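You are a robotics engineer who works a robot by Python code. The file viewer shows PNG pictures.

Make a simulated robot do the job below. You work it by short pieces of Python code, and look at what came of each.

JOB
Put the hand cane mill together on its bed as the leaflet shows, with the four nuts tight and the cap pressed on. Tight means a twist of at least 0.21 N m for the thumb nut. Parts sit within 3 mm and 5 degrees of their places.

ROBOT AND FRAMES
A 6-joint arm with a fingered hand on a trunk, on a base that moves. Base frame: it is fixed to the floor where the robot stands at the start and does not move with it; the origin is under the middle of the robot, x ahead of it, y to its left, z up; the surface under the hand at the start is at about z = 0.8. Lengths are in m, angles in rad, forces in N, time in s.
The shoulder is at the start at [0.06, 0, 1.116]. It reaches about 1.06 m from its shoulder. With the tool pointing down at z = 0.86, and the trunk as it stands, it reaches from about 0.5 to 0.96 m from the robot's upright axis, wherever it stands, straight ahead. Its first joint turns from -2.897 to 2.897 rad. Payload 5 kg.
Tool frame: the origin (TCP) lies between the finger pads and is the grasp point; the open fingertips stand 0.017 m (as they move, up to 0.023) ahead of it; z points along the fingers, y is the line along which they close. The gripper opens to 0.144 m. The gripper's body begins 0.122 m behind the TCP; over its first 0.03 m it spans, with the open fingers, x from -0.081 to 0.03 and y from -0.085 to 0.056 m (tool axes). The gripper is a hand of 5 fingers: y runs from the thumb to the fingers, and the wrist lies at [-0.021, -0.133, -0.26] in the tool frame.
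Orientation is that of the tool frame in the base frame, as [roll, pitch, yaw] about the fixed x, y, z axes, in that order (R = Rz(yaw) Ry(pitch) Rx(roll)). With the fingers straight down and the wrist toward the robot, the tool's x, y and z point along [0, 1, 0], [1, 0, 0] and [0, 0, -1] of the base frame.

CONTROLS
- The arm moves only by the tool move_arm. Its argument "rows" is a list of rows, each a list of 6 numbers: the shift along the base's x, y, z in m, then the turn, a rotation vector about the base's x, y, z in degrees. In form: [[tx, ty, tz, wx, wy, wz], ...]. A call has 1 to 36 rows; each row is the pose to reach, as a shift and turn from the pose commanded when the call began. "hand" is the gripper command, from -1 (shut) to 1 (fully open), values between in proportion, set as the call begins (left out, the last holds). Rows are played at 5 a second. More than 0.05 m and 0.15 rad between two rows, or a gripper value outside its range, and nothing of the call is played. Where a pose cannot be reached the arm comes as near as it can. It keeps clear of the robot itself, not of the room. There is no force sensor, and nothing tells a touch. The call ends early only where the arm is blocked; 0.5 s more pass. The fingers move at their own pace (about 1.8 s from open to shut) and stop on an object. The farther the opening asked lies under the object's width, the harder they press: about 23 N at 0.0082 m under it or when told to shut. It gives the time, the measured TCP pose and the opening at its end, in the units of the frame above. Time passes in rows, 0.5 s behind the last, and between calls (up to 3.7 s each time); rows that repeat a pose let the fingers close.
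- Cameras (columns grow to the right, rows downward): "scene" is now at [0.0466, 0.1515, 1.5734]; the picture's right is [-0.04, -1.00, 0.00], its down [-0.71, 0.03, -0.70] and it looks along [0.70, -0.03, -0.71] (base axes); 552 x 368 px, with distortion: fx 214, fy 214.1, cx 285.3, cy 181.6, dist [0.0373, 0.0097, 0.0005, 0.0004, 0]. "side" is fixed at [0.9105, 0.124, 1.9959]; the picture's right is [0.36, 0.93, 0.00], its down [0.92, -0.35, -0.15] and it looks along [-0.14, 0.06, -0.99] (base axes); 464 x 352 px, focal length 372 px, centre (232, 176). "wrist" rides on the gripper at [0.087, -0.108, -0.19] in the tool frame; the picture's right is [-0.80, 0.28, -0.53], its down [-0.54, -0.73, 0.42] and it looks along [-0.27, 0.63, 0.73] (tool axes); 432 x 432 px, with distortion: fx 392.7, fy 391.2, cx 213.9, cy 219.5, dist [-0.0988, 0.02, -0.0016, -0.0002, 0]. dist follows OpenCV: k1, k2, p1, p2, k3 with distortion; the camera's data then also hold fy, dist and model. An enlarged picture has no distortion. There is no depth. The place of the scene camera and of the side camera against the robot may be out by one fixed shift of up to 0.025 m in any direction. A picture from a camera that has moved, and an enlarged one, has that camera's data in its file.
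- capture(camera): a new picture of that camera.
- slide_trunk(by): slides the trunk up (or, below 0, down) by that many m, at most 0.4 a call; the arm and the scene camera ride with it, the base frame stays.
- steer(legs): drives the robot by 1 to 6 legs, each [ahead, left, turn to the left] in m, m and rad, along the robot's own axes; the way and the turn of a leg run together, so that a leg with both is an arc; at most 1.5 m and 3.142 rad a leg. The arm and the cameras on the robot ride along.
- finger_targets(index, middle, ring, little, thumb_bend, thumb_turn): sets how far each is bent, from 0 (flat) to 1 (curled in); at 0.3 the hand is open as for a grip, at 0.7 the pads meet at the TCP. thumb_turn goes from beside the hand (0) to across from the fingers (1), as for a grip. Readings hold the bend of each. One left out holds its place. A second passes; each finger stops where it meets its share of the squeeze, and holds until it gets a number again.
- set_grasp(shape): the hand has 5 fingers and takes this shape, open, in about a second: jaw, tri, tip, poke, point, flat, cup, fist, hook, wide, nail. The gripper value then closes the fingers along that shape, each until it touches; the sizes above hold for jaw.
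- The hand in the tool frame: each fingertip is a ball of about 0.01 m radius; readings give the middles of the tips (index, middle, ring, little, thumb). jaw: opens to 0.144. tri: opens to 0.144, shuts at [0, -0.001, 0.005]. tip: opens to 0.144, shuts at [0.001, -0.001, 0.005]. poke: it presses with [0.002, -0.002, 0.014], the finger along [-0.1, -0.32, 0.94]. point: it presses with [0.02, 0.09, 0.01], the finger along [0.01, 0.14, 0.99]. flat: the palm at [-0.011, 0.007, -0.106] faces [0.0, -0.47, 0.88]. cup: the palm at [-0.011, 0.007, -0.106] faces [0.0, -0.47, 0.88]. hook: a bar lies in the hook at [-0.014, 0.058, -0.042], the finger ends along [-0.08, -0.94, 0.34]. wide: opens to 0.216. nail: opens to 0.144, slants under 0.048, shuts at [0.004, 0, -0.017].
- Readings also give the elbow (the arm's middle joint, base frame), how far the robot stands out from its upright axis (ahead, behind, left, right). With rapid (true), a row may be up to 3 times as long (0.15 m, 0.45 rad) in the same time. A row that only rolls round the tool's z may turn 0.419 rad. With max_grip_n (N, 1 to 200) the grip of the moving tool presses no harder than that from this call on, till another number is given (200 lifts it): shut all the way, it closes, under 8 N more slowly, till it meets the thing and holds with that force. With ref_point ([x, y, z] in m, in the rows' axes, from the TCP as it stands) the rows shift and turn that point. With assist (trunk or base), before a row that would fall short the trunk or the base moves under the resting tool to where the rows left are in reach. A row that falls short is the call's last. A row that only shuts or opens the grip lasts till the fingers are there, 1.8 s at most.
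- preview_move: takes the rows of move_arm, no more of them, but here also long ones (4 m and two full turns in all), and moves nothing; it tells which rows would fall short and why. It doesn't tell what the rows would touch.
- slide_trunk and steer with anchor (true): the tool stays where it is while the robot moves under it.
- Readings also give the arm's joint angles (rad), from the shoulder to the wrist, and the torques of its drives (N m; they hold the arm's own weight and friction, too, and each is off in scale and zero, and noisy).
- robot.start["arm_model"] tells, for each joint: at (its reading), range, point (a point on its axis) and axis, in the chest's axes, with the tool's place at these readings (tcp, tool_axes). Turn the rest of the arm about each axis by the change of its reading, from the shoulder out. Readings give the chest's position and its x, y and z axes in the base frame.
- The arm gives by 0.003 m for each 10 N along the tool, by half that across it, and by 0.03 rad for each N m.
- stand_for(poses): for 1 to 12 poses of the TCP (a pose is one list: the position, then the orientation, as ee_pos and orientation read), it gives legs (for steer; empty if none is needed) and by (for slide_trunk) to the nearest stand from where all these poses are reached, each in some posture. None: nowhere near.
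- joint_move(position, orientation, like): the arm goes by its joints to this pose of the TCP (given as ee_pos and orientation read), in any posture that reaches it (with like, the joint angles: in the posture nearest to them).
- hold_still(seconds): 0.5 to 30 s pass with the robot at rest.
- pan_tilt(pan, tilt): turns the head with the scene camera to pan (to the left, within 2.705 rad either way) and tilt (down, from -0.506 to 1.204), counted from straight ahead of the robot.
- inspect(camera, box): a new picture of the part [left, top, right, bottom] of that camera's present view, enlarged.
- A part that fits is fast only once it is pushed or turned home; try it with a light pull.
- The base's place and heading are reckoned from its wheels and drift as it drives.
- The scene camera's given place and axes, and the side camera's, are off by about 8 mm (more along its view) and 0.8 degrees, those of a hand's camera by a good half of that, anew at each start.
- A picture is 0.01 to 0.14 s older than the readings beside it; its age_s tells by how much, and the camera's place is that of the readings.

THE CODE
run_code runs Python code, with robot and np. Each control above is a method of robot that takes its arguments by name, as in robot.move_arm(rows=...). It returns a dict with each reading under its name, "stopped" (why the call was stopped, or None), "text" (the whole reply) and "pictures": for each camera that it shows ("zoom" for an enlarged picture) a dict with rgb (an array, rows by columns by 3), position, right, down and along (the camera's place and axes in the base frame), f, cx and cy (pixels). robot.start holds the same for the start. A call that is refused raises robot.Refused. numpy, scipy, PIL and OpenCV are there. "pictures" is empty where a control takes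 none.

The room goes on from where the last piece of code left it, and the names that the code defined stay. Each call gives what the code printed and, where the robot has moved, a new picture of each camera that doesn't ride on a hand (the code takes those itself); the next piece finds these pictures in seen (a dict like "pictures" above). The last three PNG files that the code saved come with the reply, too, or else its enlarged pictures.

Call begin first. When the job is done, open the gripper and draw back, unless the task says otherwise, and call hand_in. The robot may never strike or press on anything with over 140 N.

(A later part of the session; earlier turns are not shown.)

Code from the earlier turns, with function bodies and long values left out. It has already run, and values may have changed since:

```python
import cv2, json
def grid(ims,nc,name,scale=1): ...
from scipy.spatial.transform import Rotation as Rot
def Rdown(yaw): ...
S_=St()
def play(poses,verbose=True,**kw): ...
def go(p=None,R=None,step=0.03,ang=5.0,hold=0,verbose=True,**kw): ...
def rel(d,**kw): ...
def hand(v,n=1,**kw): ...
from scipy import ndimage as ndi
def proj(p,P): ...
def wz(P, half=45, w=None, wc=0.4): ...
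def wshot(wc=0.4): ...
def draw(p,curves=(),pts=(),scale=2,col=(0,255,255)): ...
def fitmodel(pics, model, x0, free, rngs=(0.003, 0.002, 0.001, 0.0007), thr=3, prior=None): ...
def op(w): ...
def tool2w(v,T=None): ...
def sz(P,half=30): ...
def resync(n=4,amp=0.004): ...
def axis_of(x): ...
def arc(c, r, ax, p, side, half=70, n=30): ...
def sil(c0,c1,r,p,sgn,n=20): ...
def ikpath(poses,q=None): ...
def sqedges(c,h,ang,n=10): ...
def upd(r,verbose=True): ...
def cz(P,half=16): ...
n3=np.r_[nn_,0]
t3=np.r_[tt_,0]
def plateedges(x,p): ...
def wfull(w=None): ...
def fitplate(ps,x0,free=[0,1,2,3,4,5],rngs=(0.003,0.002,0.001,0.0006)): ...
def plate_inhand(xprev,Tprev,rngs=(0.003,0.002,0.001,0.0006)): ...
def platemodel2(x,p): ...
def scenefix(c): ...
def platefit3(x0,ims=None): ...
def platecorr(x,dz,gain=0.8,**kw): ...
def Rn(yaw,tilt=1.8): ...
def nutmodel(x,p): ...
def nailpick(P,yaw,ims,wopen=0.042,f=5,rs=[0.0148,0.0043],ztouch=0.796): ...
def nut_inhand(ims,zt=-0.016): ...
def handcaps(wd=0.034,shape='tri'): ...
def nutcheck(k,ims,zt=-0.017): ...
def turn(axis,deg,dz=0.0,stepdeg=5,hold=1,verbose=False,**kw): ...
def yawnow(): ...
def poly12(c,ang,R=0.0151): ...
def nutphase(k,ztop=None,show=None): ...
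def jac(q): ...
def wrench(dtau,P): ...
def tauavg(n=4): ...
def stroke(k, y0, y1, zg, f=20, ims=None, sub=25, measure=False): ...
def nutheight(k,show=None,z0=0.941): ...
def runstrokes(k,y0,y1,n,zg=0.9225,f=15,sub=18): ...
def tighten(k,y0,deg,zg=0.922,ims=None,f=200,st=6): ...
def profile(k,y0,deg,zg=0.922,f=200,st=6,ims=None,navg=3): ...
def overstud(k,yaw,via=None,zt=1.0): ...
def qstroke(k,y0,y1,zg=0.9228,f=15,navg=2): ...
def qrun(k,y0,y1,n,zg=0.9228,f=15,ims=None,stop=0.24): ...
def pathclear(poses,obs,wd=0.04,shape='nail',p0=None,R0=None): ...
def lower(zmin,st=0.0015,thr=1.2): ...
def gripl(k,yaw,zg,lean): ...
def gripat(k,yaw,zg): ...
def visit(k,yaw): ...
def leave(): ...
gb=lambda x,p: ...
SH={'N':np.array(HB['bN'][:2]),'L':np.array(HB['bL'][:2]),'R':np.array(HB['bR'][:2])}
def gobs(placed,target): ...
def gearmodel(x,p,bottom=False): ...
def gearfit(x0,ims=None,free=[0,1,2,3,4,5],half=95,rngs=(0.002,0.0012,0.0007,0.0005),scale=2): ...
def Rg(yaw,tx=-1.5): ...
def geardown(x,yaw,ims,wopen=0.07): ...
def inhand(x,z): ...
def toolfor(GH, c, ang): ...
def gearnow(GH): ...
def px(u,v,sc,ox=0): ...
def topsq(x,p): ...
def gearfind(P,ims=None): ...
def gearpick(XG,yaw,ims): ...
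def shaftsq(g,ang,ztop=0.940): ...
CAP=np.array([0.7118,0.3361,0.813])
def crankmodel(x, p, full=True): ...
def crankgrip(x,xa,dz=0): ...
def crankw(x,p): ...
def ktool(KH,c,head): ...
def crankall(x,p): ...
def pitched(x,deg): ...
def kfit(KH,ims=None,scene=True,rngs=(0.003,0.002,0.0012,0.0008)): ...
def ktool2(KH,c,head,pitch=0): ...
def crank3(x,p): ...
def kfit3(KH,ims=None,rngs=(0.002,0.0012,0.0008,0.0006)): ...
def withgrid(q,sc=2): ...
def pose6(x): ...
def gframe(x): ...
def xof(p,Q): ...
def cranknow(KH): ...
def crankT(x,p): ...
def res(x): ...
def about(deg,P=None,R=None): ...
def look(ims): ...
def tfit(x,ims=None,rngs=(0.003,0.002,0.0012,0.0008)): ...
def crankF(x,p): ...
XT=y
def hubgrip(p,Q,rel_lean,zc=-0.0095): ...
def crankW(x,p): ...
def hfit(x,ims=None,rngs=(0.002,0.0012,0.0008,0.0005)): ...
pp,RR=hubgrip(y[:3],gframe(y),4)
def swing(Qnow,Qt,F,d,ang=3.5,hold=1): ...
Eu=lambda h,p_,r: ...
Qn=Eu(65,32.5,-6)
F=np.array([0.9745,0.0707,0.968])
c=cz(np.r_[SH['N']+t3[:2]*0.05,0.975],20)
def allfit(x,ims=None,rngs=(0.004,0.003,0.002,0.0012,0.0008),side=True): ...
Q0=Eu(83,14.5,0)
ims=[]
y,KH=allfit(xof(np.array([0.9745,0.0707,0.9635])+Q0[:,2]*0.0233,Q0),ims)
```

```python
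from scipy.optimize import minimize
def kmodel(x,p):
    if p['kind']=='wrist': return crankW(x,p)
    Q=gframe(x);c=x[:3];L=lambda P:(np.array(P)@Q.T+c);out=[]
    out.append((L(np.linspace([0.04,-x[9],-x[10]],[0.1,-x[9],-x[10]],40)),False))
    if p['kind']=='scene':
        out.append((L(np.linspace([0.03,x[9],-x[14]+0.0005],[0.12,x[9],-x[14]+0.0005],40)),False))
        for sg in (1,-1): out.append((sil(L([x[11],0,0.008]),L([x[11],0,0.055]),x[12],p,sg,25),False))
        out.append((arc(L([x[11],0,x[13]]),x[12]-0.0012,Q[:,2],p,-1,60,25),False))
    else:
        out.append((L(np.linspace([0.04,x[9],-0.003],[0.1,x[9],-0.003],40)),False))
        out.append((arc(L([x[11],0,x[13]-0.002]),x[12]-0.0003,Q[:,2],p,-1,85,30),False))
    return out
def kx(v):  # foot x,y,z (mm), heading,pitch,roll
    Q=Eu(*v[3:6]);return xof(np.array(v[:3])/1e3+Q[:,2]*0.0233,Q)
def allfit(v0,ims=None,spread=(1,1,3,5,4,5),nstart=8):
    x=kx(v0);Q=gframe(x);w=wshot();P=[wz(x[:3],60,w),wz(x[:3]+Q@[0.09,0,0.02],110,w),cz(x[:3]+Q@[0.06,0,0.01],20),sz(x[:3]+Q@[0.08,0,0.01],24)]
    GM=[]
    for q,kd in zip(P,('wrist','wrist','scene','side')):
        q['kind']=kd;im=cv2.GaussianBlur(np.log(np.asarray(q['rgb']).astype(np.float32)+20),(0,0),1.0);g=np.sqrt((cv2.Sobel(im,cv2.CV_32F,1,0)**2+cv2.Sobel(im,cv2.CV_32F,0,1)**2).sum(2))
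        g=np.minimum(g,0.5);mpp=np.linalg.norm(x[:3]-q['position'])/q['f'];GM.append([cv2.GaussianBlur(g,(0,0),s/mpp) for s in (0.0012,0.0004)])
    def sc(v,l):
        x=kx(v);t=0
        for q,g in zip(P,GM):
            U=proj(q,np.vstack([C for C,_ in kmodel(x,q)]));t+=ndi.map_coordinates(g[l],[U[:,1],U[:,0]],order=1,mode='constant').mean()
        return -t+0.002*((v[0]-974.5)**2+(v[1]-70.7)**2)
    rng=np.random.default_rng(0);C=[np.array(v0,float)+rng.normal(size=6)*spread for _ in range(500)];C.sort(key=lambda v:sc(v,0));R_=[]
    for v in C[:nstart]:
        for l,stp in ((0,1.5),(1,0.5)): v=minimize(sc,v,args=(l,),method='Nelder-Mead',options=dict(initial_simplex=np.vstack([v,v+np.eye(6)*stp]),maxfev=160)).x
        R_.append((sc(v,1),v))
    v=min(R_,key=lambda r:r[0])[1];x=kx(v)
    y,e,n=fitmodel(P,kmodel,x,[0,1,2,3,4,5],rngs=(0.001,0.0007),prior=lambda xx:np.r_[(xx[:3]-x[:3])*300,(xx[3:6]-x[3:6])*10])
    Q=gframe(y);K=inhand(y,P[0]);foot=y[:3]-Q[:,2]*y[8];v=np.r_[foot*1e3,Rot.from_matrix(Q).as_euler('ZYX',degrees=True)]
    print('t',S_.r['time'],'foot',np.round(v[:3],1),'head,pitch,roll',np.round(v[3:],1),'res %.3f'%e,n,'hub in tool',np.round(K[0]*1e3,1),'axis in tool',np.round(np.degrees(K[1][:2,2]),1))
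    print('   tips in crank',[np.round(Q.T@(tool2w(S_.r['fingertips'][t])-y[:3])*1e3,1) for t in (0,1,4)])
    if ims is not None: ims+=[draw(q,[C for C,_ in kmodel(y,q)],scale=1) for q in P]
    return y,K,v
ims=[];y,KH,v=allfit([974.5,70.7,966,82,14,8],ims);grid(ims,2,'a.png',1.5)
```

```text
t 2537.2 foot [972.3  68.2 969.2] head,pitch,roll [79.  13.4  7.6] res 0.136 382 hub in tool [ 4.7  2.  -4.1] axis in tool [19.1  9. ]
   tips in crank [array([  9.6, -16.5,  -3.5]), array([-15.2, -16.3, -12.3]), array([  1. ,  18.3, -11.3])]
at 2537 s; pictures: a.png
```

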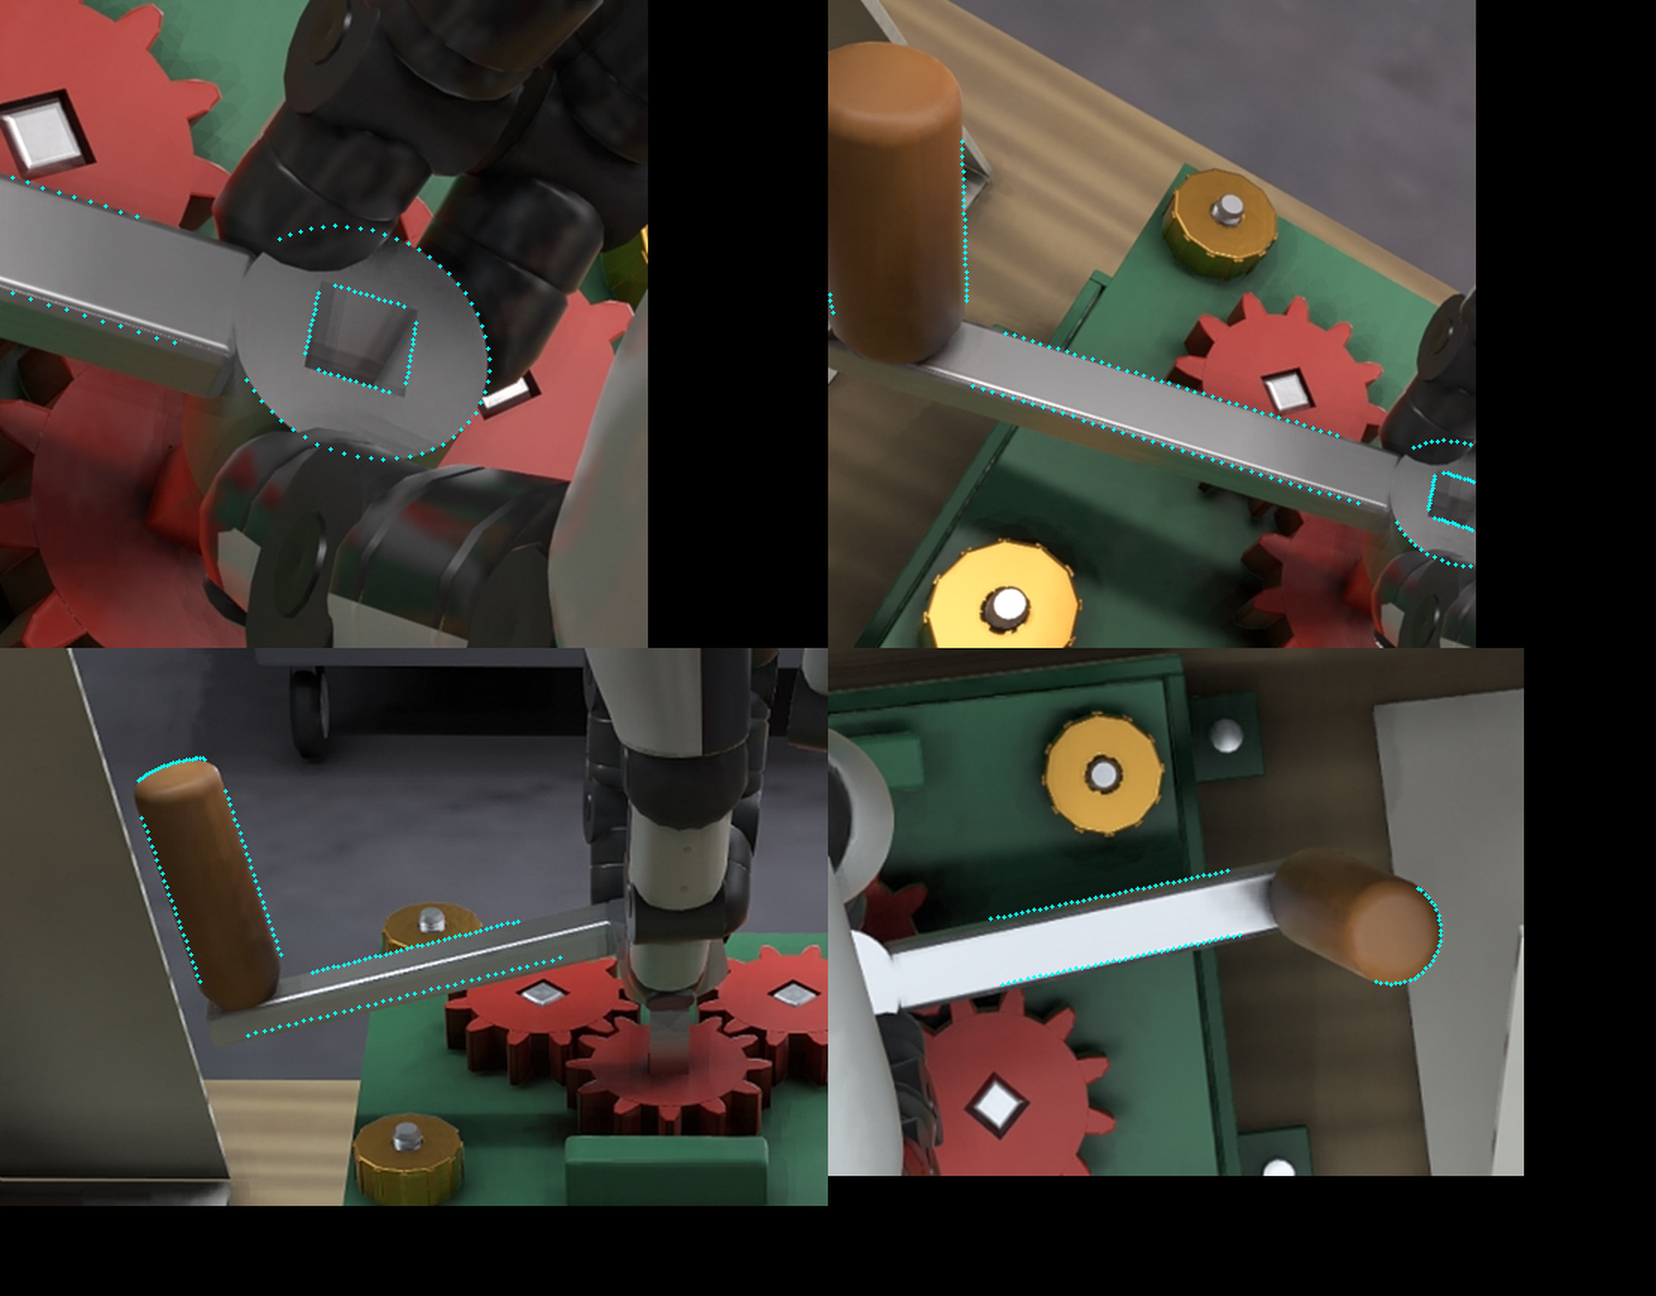

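```python
t0=np.array(S_.r['joint torques'])
swing(gframe(y),Eu(75,10,0),v[:3]/1e3,np.array([0.0008,0.0008,-0.003]))
print(np.round(np.array(S_.r['joint torques'])-t0,1))
lower(S_.p[2]-0.0046,0.0015,1.3)
ims=[];y,KH,v=allfit([974,69,963,76,12,1],ims);grid(ims,2,'a.png',1.5)
```

```text
t=2538.4 pos [0.9719 0.0701 0.9854] err mm [-0.3  0.1  1.3] deg [-0.03 -0.08  0.06] w 0.0164 stop None
[-0.4  3.9 -0.2  0.2  0.  -0.1  0. ]
[(0.9826, 0.9834, 1.1, 0.9), (0.9811, 0.9835, 2.5, 2.0)]
t 2540.5 foot [972.9  70.1 964.5] head,pitch,roll [74.3 11.4  0.1] res 0.098 351 hub in tool [ 5.7  1.8 -3.8] axis in tool [20.2  9. ]
   tips in crank [array([  9.3, -16.9,  -5.1]), array([-15.3, -16.6, -13.5]), array([ -0.1,  17.9, -12.6])]
at 2541 s; pictures: scene, side, a.png
```

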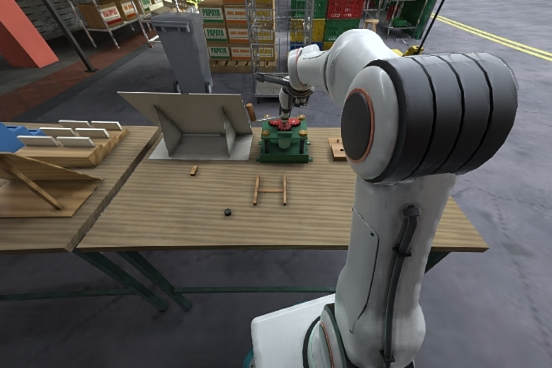

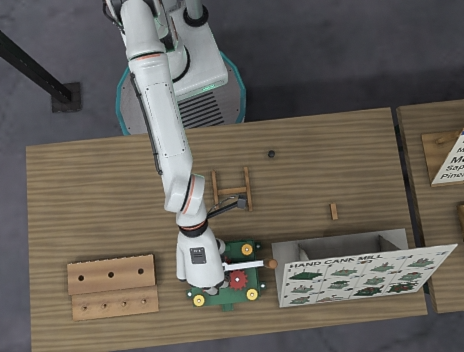

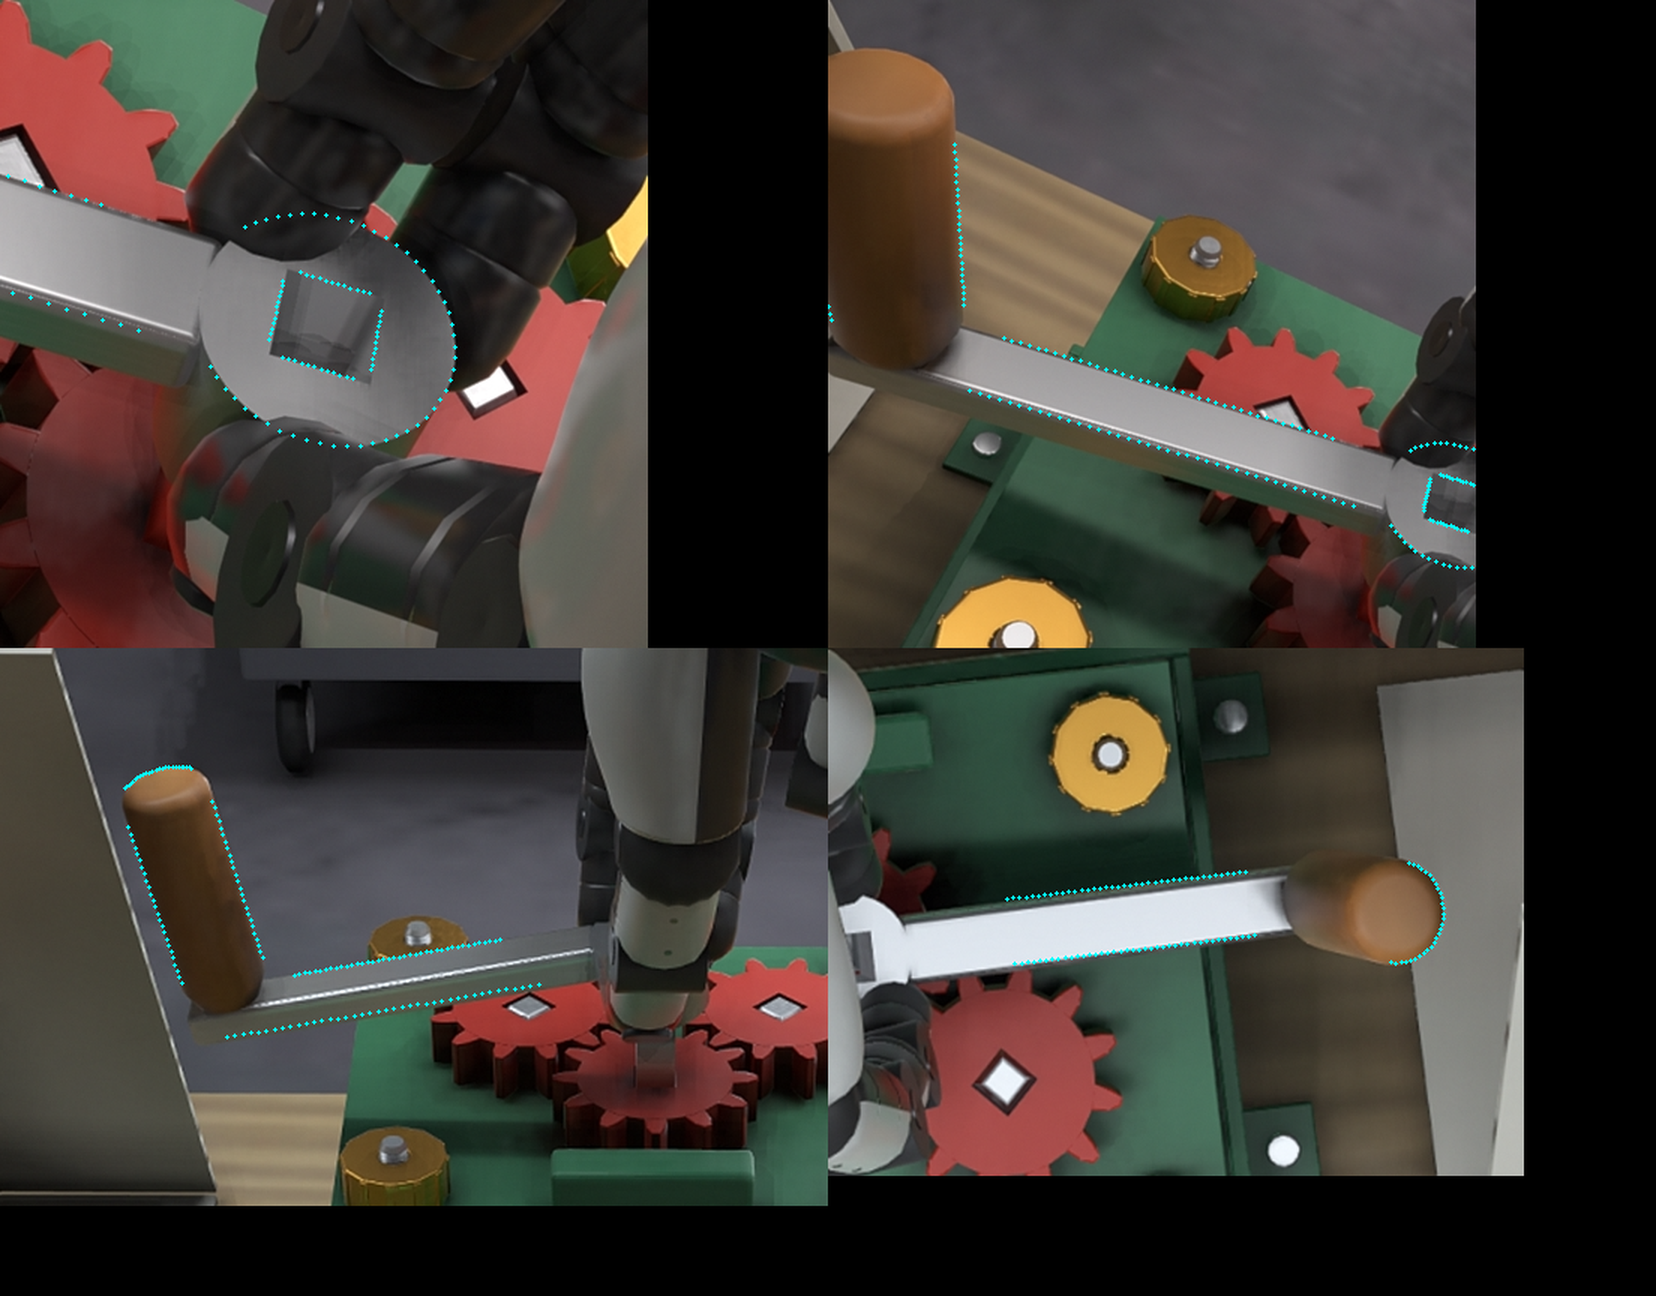

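```python
t0=np.array(S_.r['joint torques'])
swing(gframe(y),Eu(75,0,0),v[:3]/1e3,n3*0.0006,ang=3)
print(np.round(np.array(S_.r['joint torques'])-t0,1))
ims=[];y,KH,v=allfit([974,70,963,75,3,0],ims,spread=(1,1,3,3,4,3));grid(ims,2,'a.png',1.5)
```

```text
t=2542.0 pos [0.9717 0.0674 0.9802] err mm [-0.2  0.7 -0.5] deg [-0.12  0.14  0.09] w 0.0167 stop None
[-0.6 -4.3  0.3 -3.1  1.2 -0.5  0.2]
t 2542.0 foot [974.4  69.4 961. ] head,pitch,roll [76.3  1.6  1.1] res 0.121 404 hub in tool [ 5.1  2.6 -1.8] axis in tool [21.8  9.6]
   tips in crank [array([  8.6, -15.7,  -1. ]), array([-15.7, -15. , -10.1]), array([ 0.2, 19.2, -9.4])]
at 2542 s; pictures: scene, side, a.png
```

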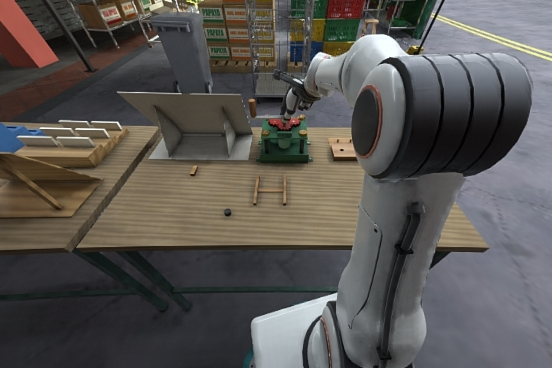

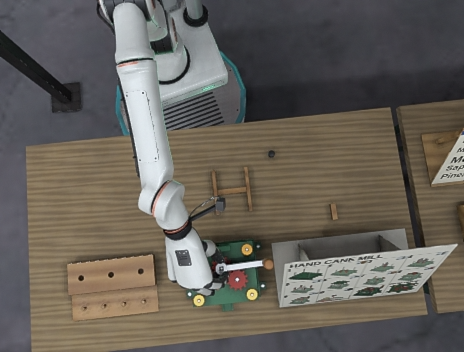

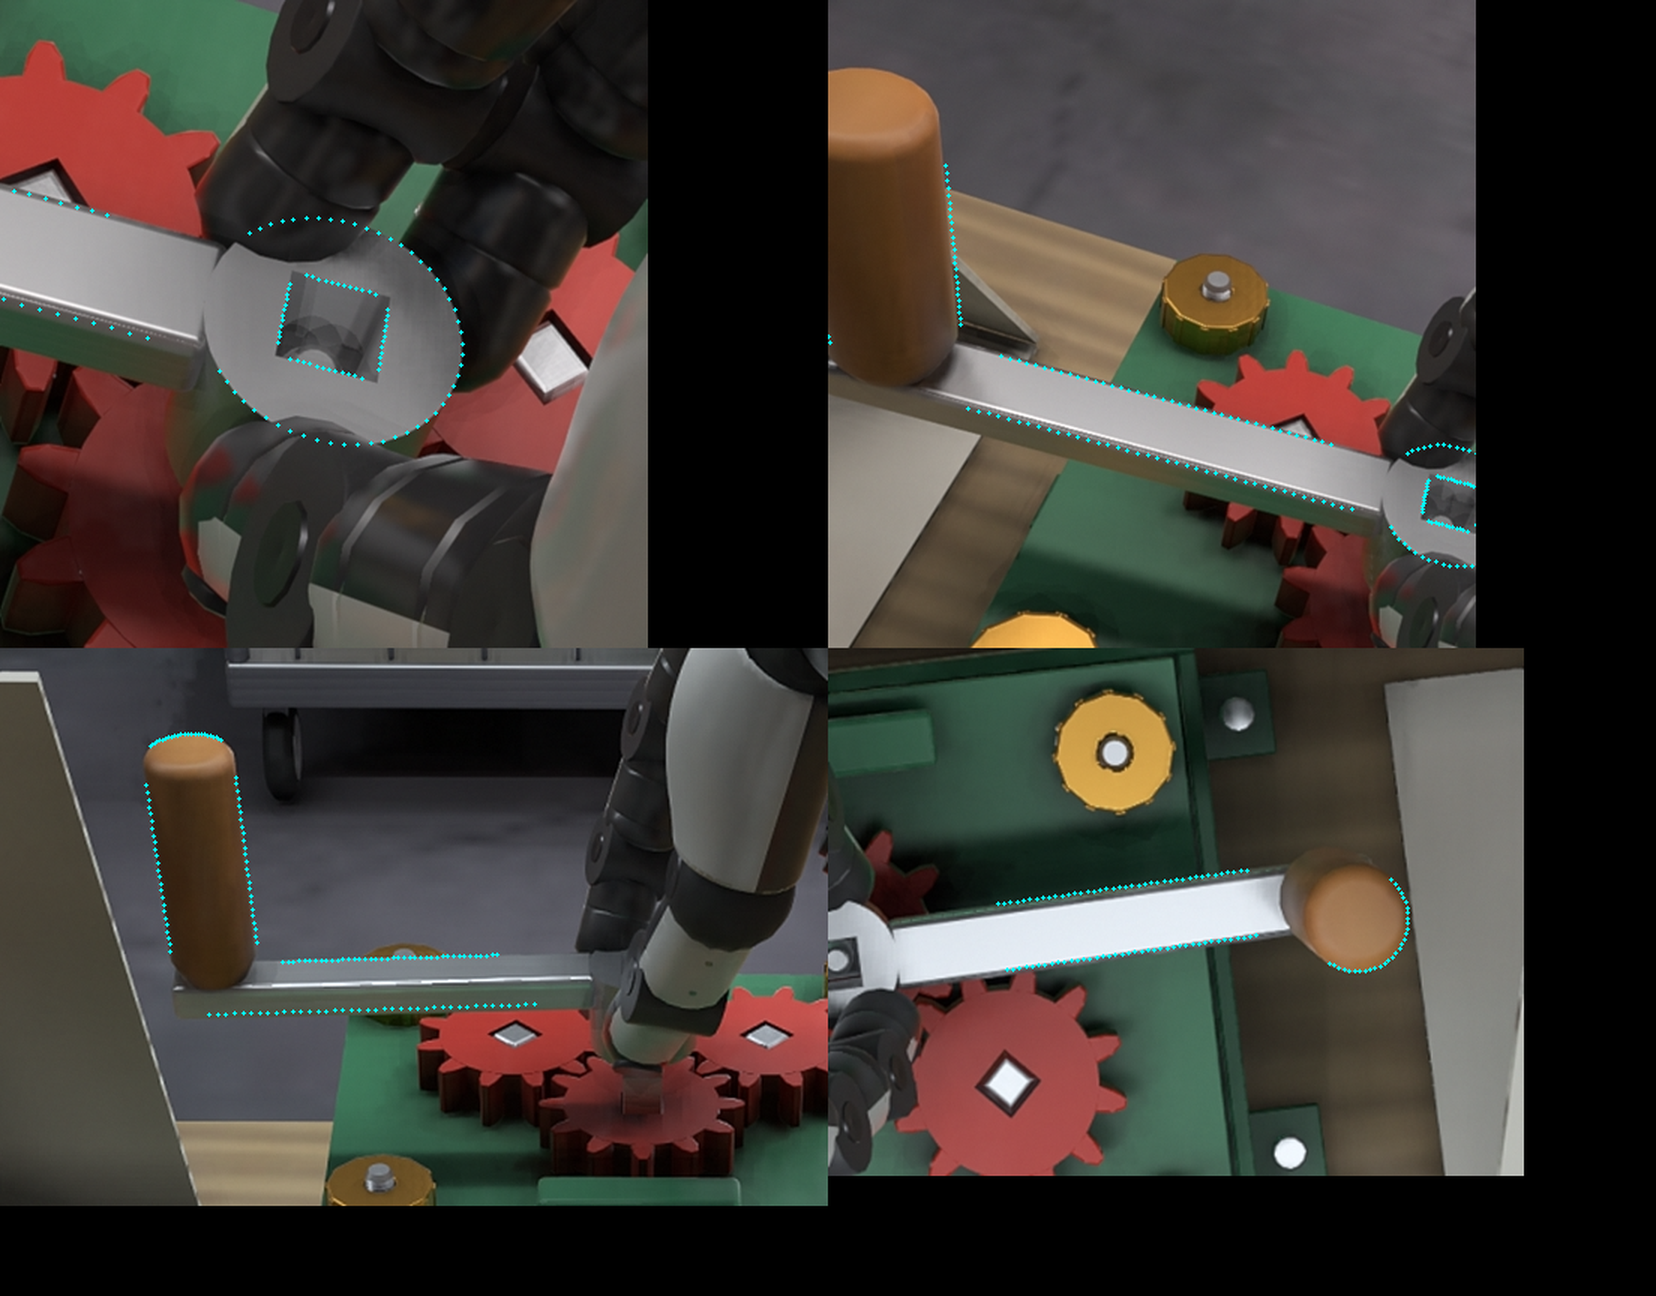

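```python
rel([0.0002,0.0006,-0.004],step=0.002,verbose=False)
lower(0.957,0.002,3.5)
ims=[];y,KH,v=allfit([974.4,70.5,(S_.r['ee_pos'][2]-0.0185)*1e3,75.5,1.5,0],ims,spread=(1,1,3,2,2,2));grid(ims,2,'a.png',1.5)
```

```text
[(0.9747, 0.9746, 0.5, 0.6), (0.9727, 0.9743, 2.3, 2.4), (0.9707, 0.9705, 2.8, 2.3), (0.9687, 0.9701, 2.4, 2.3), (0.9667, 0.9675, 1.2, 1.7), (0.9647, 0.9642, 1.5, 1.6), (0.9627, 0.9637, 2.2, 2.4), (0.9607, 0.9623, 3.6, 2.0), (0.9587, 0.962, 4.4, 4.4)]
t 2551.0 foot [973.9  71.3 941.9] head,pitch,roll [75.3  3.1 -0.1] res 0.128 351 hub in tool [ 7.2  1.  -2.1] axis in tool [23.2  8.5]
   tips in crank [array([  8. , -17. ,  -4.6]), array([-15.9, -14.7, -14.5]), array([ -1.3,  17.5, -12.3])]
at 2551 s; pictures: scene, side, a.png
```

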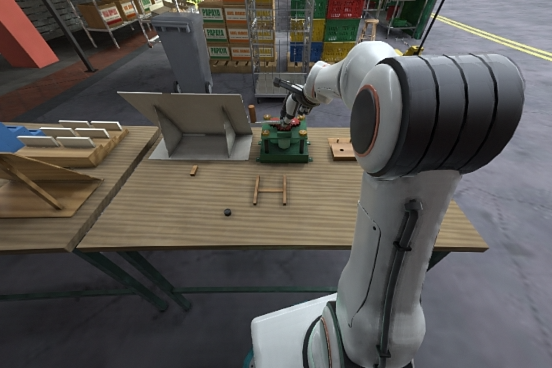

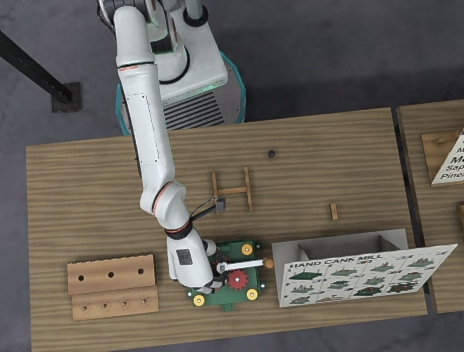

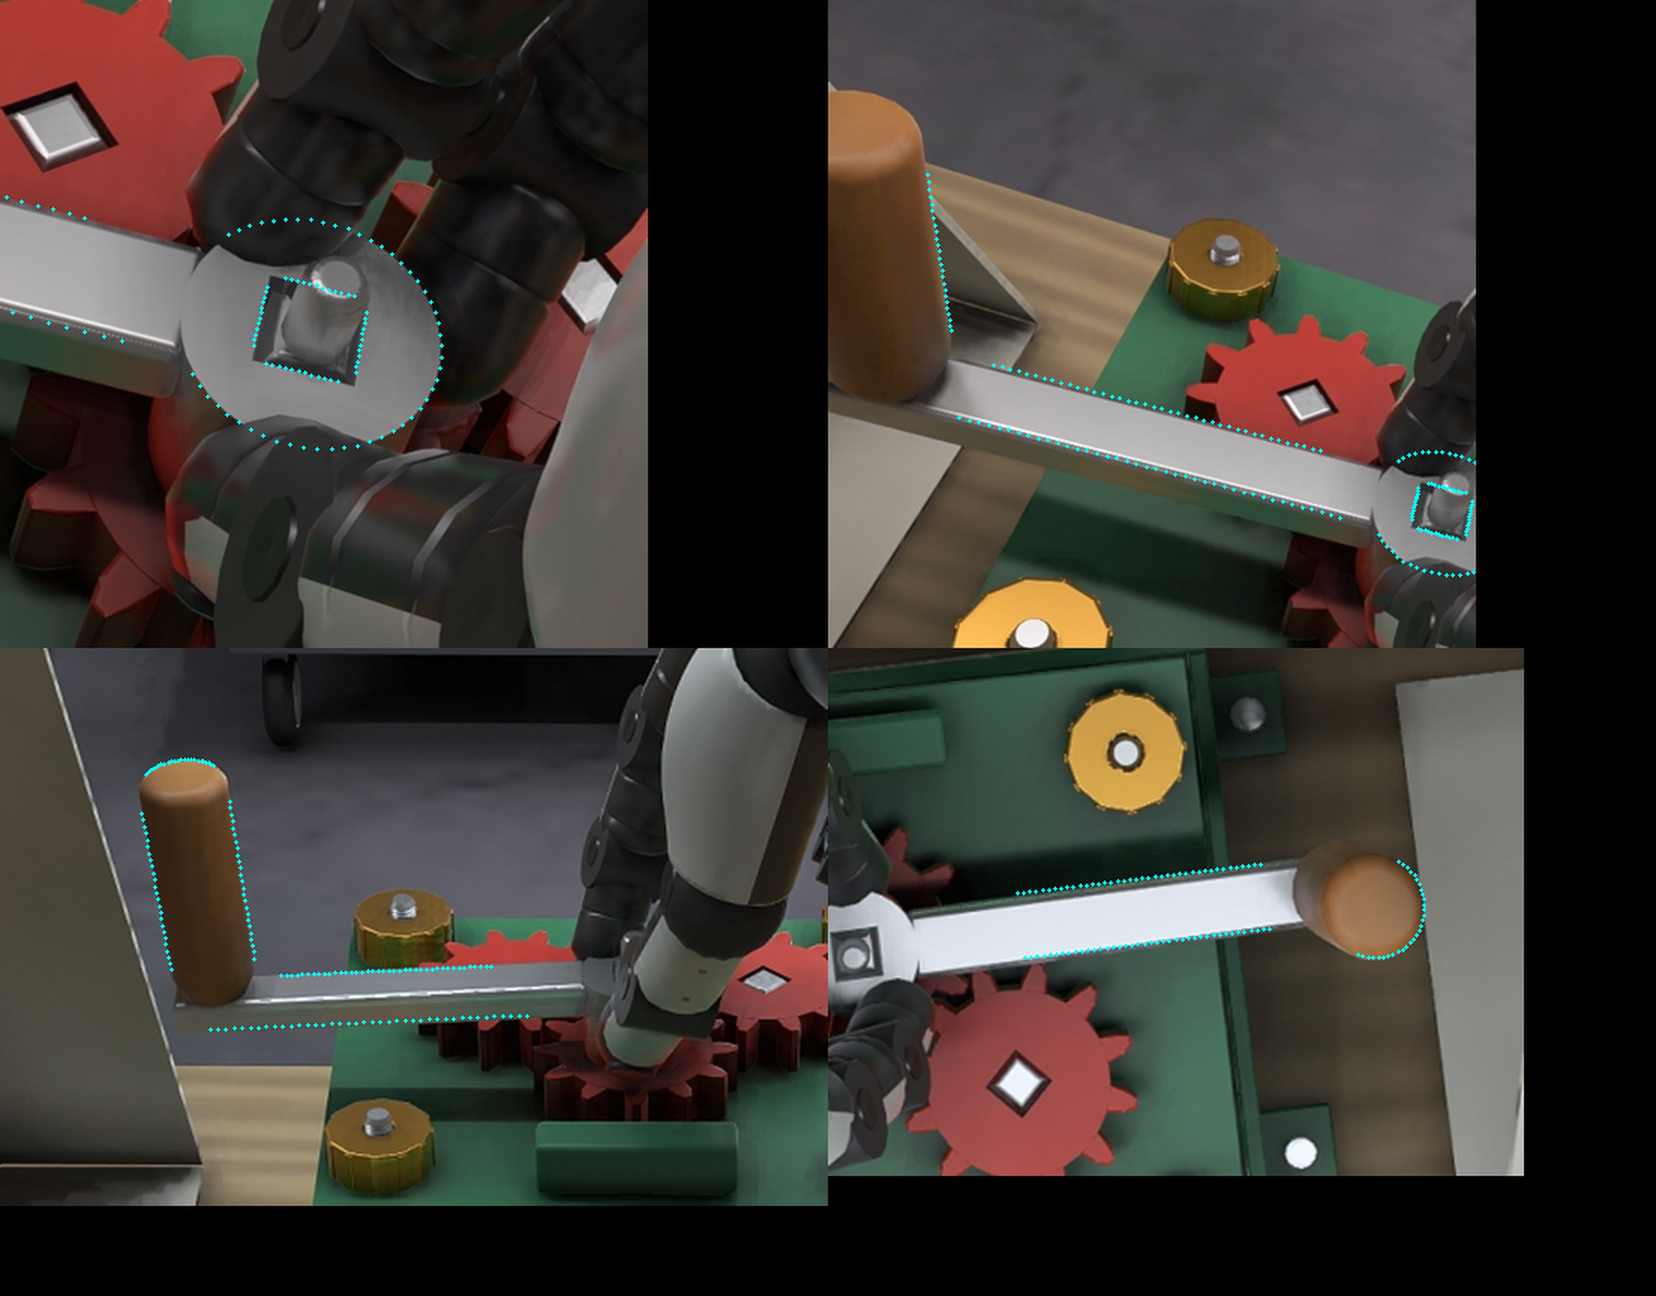

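```python
rel([0,0,0.002],verbose=False);hand(op(0.044),n=2,max_grip_n=10,verbose=False)
go(S_.p+[0,0,0.05]-t3*0.01,step=0.006,verbose=False)
path=[(S_.p+[-0.02,0,0.02],Rdown(-5)),([0.80,0.02,1.05],Rdown(10))];ikpath(path)
go(*path[0],step=0.01,ang=3,verbose=False);go(*path[1],step=0.02,hold=1)
def kfinal(ims,x):
    s_=sz(np.r_[SH['N']+t3[:2]*0.06,0.96],28);c=cz(np.r_[SH['N']+t3[:2]*0.055,0.975],20);s_['kind']='side';c['kind']='scene'
    y,e,n=fitmodel([s_,c],crankF,x,[0,1,2,3,4,5],rngs=(0.002,0.0012,0.0008));Q=gframe(y)
    print('hub top',np.round(y[:3],4),'foot',np.round(y[:3]-Q[:,2]*y[8],4),np.round(Rot.from_matrix(Q).as_euler('ZYX',degrees=True),1),e,n)
    ims+=[draw(q,[C for C,_ in crankF(y,q)]) for q in (s_,c)];return y
ims=[];XF=kfinal(ims,y);grid(ims,2,'a.png',0.9);grid([draw(cz(np.r_[SH['N'],0.955],7),scale=3)],1,'b.png',1)
```

```text
[0.9495 0.0576 1.0307] q [ 0.14  0.28  0.    1.38 -0.22  0.98 -0.33] err 0.0000 min|q6| 0.67
[0.8  0.02 1.05] q [ 0.36 -0.07  0.    1.74  0.09  1.09 -0.97] err 0.0000 min|q6| 0.98
t=2560.0 pos [0.7992 0.0202 1.0516] err mm [-0.8  0.2  1.6] deg [ 0.41 -0.37 -0.02] w 0.0456 stop None
hub top [0.9754 0.0715 0.9641] foot [0.9749 0.0702 0.9408] [75.9  3.5  0.5] 0.0974775966230361 347
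at 2560 s; pictures: scene, side, a.png, b.png
```

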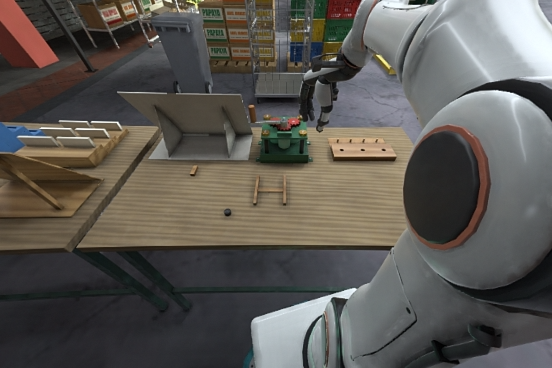

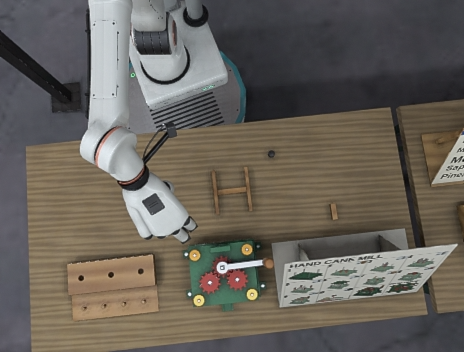

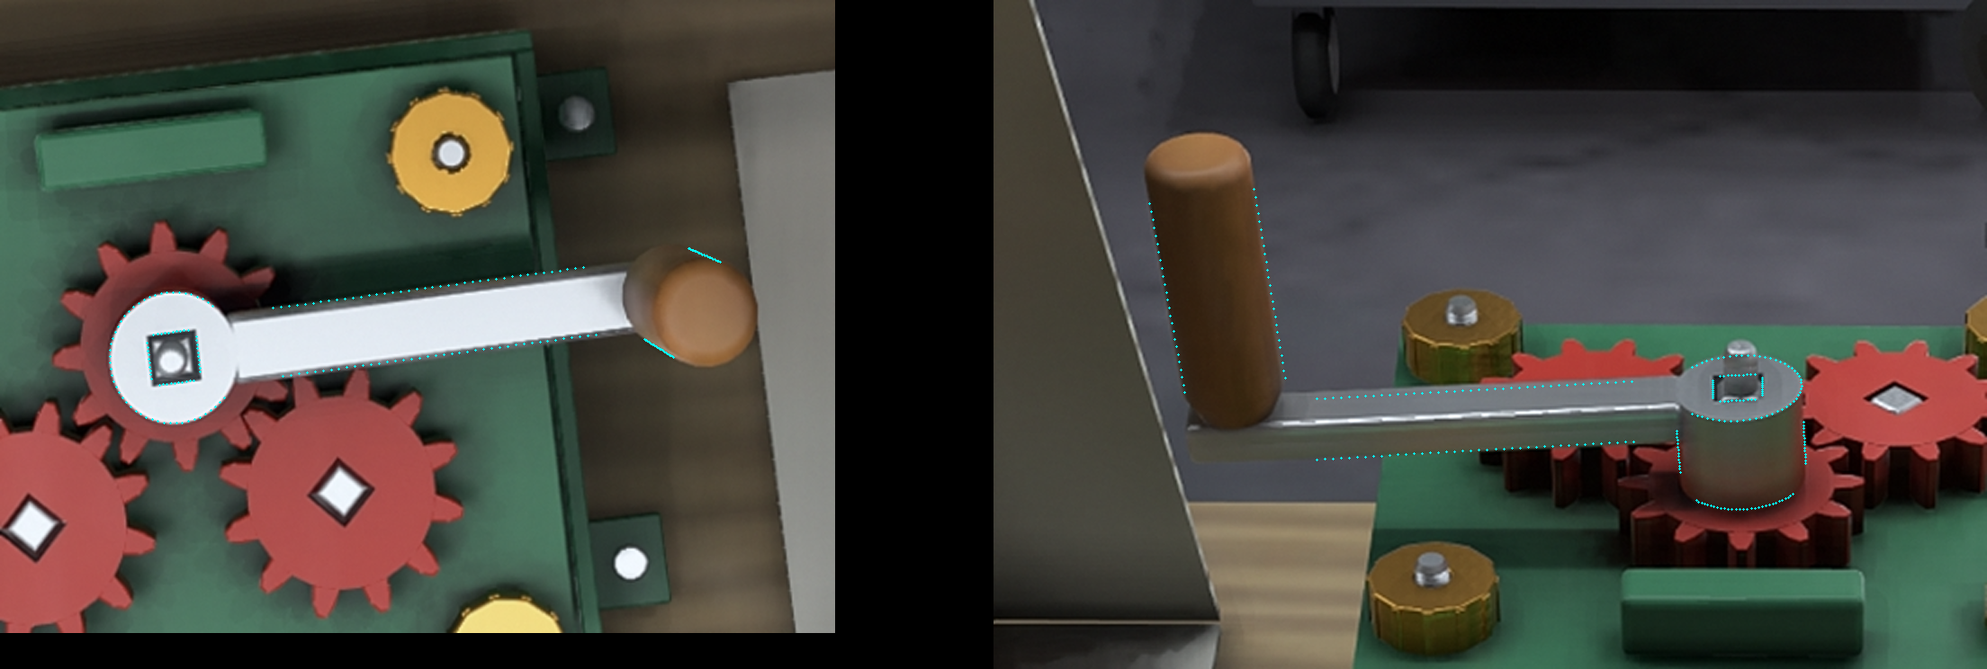

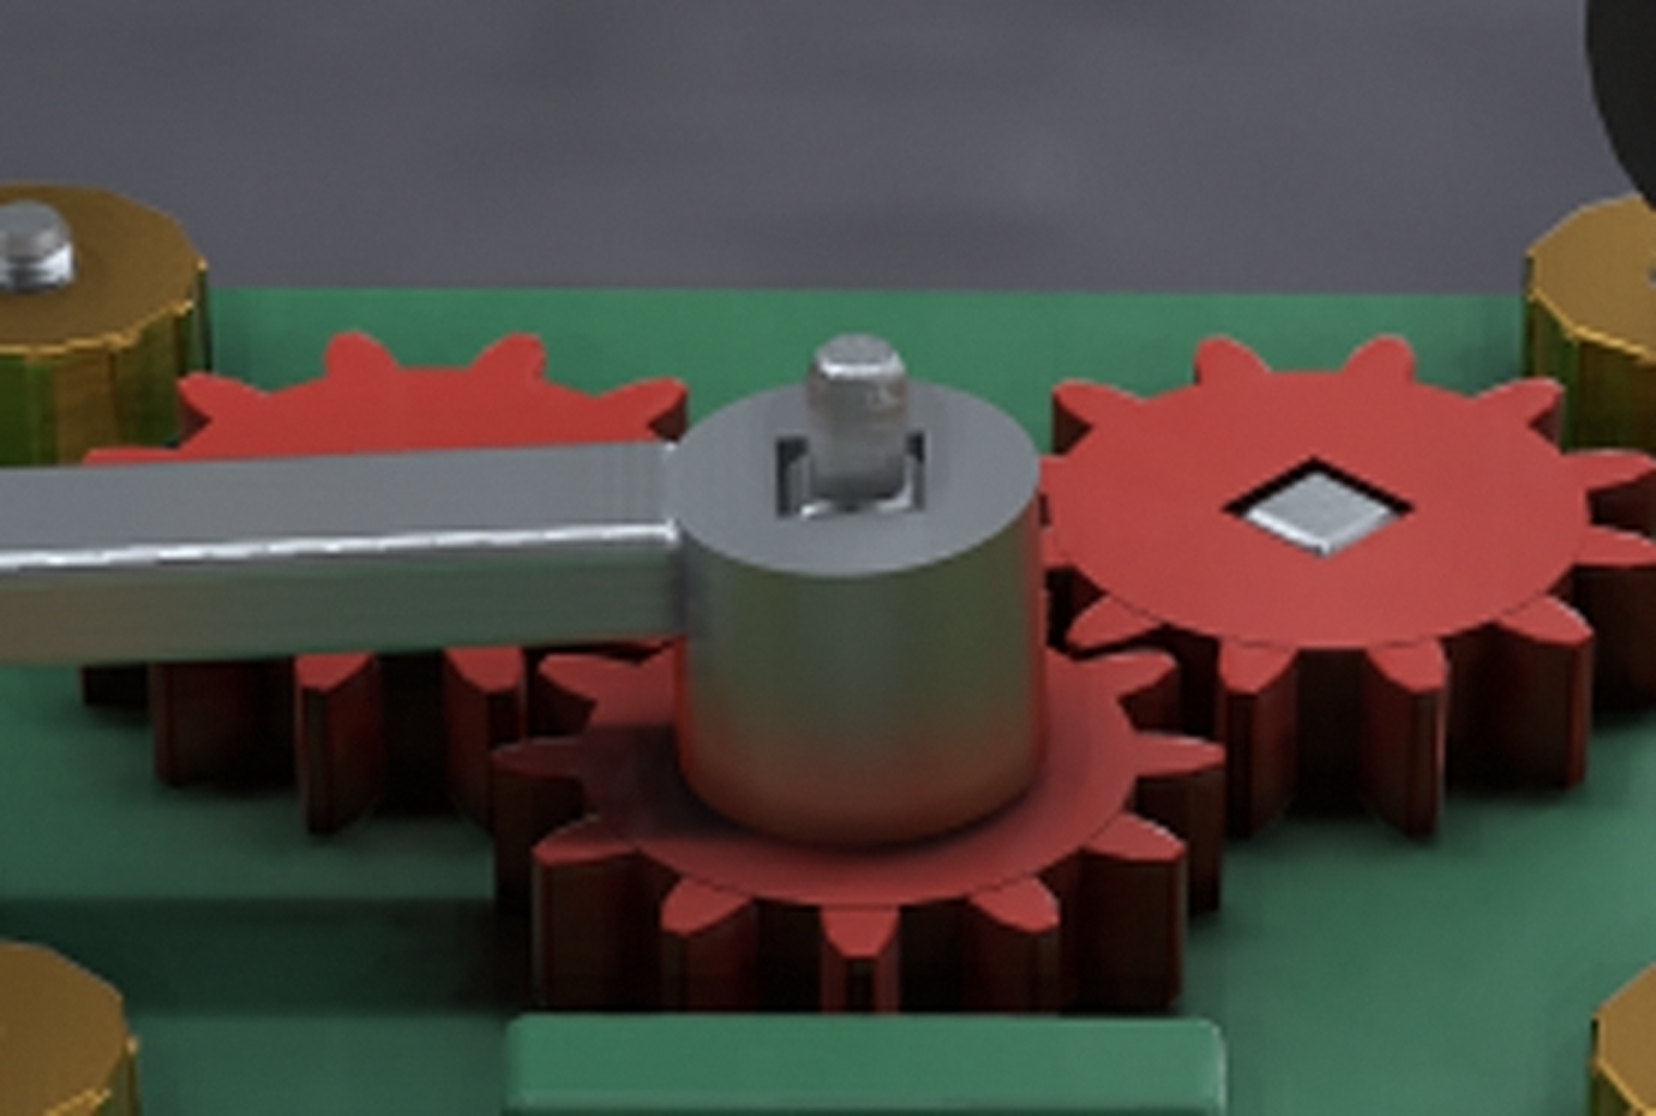

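```python
r=robot.set_grasp(shape='nail');upd(r,False);hand(op(0.036),n=2,verbose=False);resync(4)
R=Rdown(40);path=[([0.76,0.2,1.03],Rdown(25)),(np.r_[CAP[:2],0.95],R),(np.r_[CAP[:2],0.87],R),(np.r_[CAP[:2],0.793],R)];ikpath(path)
s2=sz(CAP,8);c2=cz(CAP,7)
for a_,b_ in path[:3]: go(a_,b_,hold=1,verbose=False)
z=wz(CAP,40)
def capmodel(x,p):
    # x: top-rim centre, tiltx,tilty, r, h
    a=axis_of(x);c=x[:3];return [(arc(c,x[5],a,p,-1,80,40),False),(arc(c-a*x[6],x[5],a,p,1,65,30),False)]+[(sil(c-a*0.002,c-a*(x[6]-0.002),x[5],p,sg,10),False) for sg in (1,-1)]
x0=np.r_[CAP[:2],0.8135,0,0,0.011,0.014]
x,e,n=fitmodel([s2,c2],capmodel,x0,[0,1,2,5,6],rngs=(0.003,0.002,0.001,0.0006));print(np.round(x,4),e,n)
xw,e,n=fitmodel([z],capmodel,x,[0,1,5,6],rngs=(0.003,0.002,0.001,0.0006));print(np.round(xw,4),e,n)
grid([draw(q,[C for C,_ in capmodel(xx,q)],scale=1) for q,xx in ((s2,x),(c2,x),(z,xw))],3,'a.png',1.2)
```

```text
resync [-0.4   -0.675  0.475] [ 0.3934 -0.1687  0.0091]
[0.76 0.2  1.03] q [ 0.   -0.22  0.    1.93  0.08  1.   -0.85] err 0.0000 min|q6| 1.00
[0.7118 0.3361 0.95  ] q [-0.3  -0.2   0.    2.12  0.19  0.77 -0.83] err 0.0000 min|q6| 0.77
[0.7118 0.3361 0.87  ] q [-0.3  -0.12  0.    2.24  0.4   0.54 -0.95] err 0.0000 min|q6| 0.54
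[0.7118 0.3361 0.793 ] q [-0.3   0.01  0.    2.32  0.79  0.35 -1.27] err 0.0000 min|q6| 0.35
[0.7106 0.3366 0.8129 0.     0.     0.011  0.0138] 0.05020604077864921 170
[0.7096 0.3354 0.8129 0.     0.     0.011  0.0137] 0.03332330319764772 87
at 2571 s; pictures: scene, side, a.png
```

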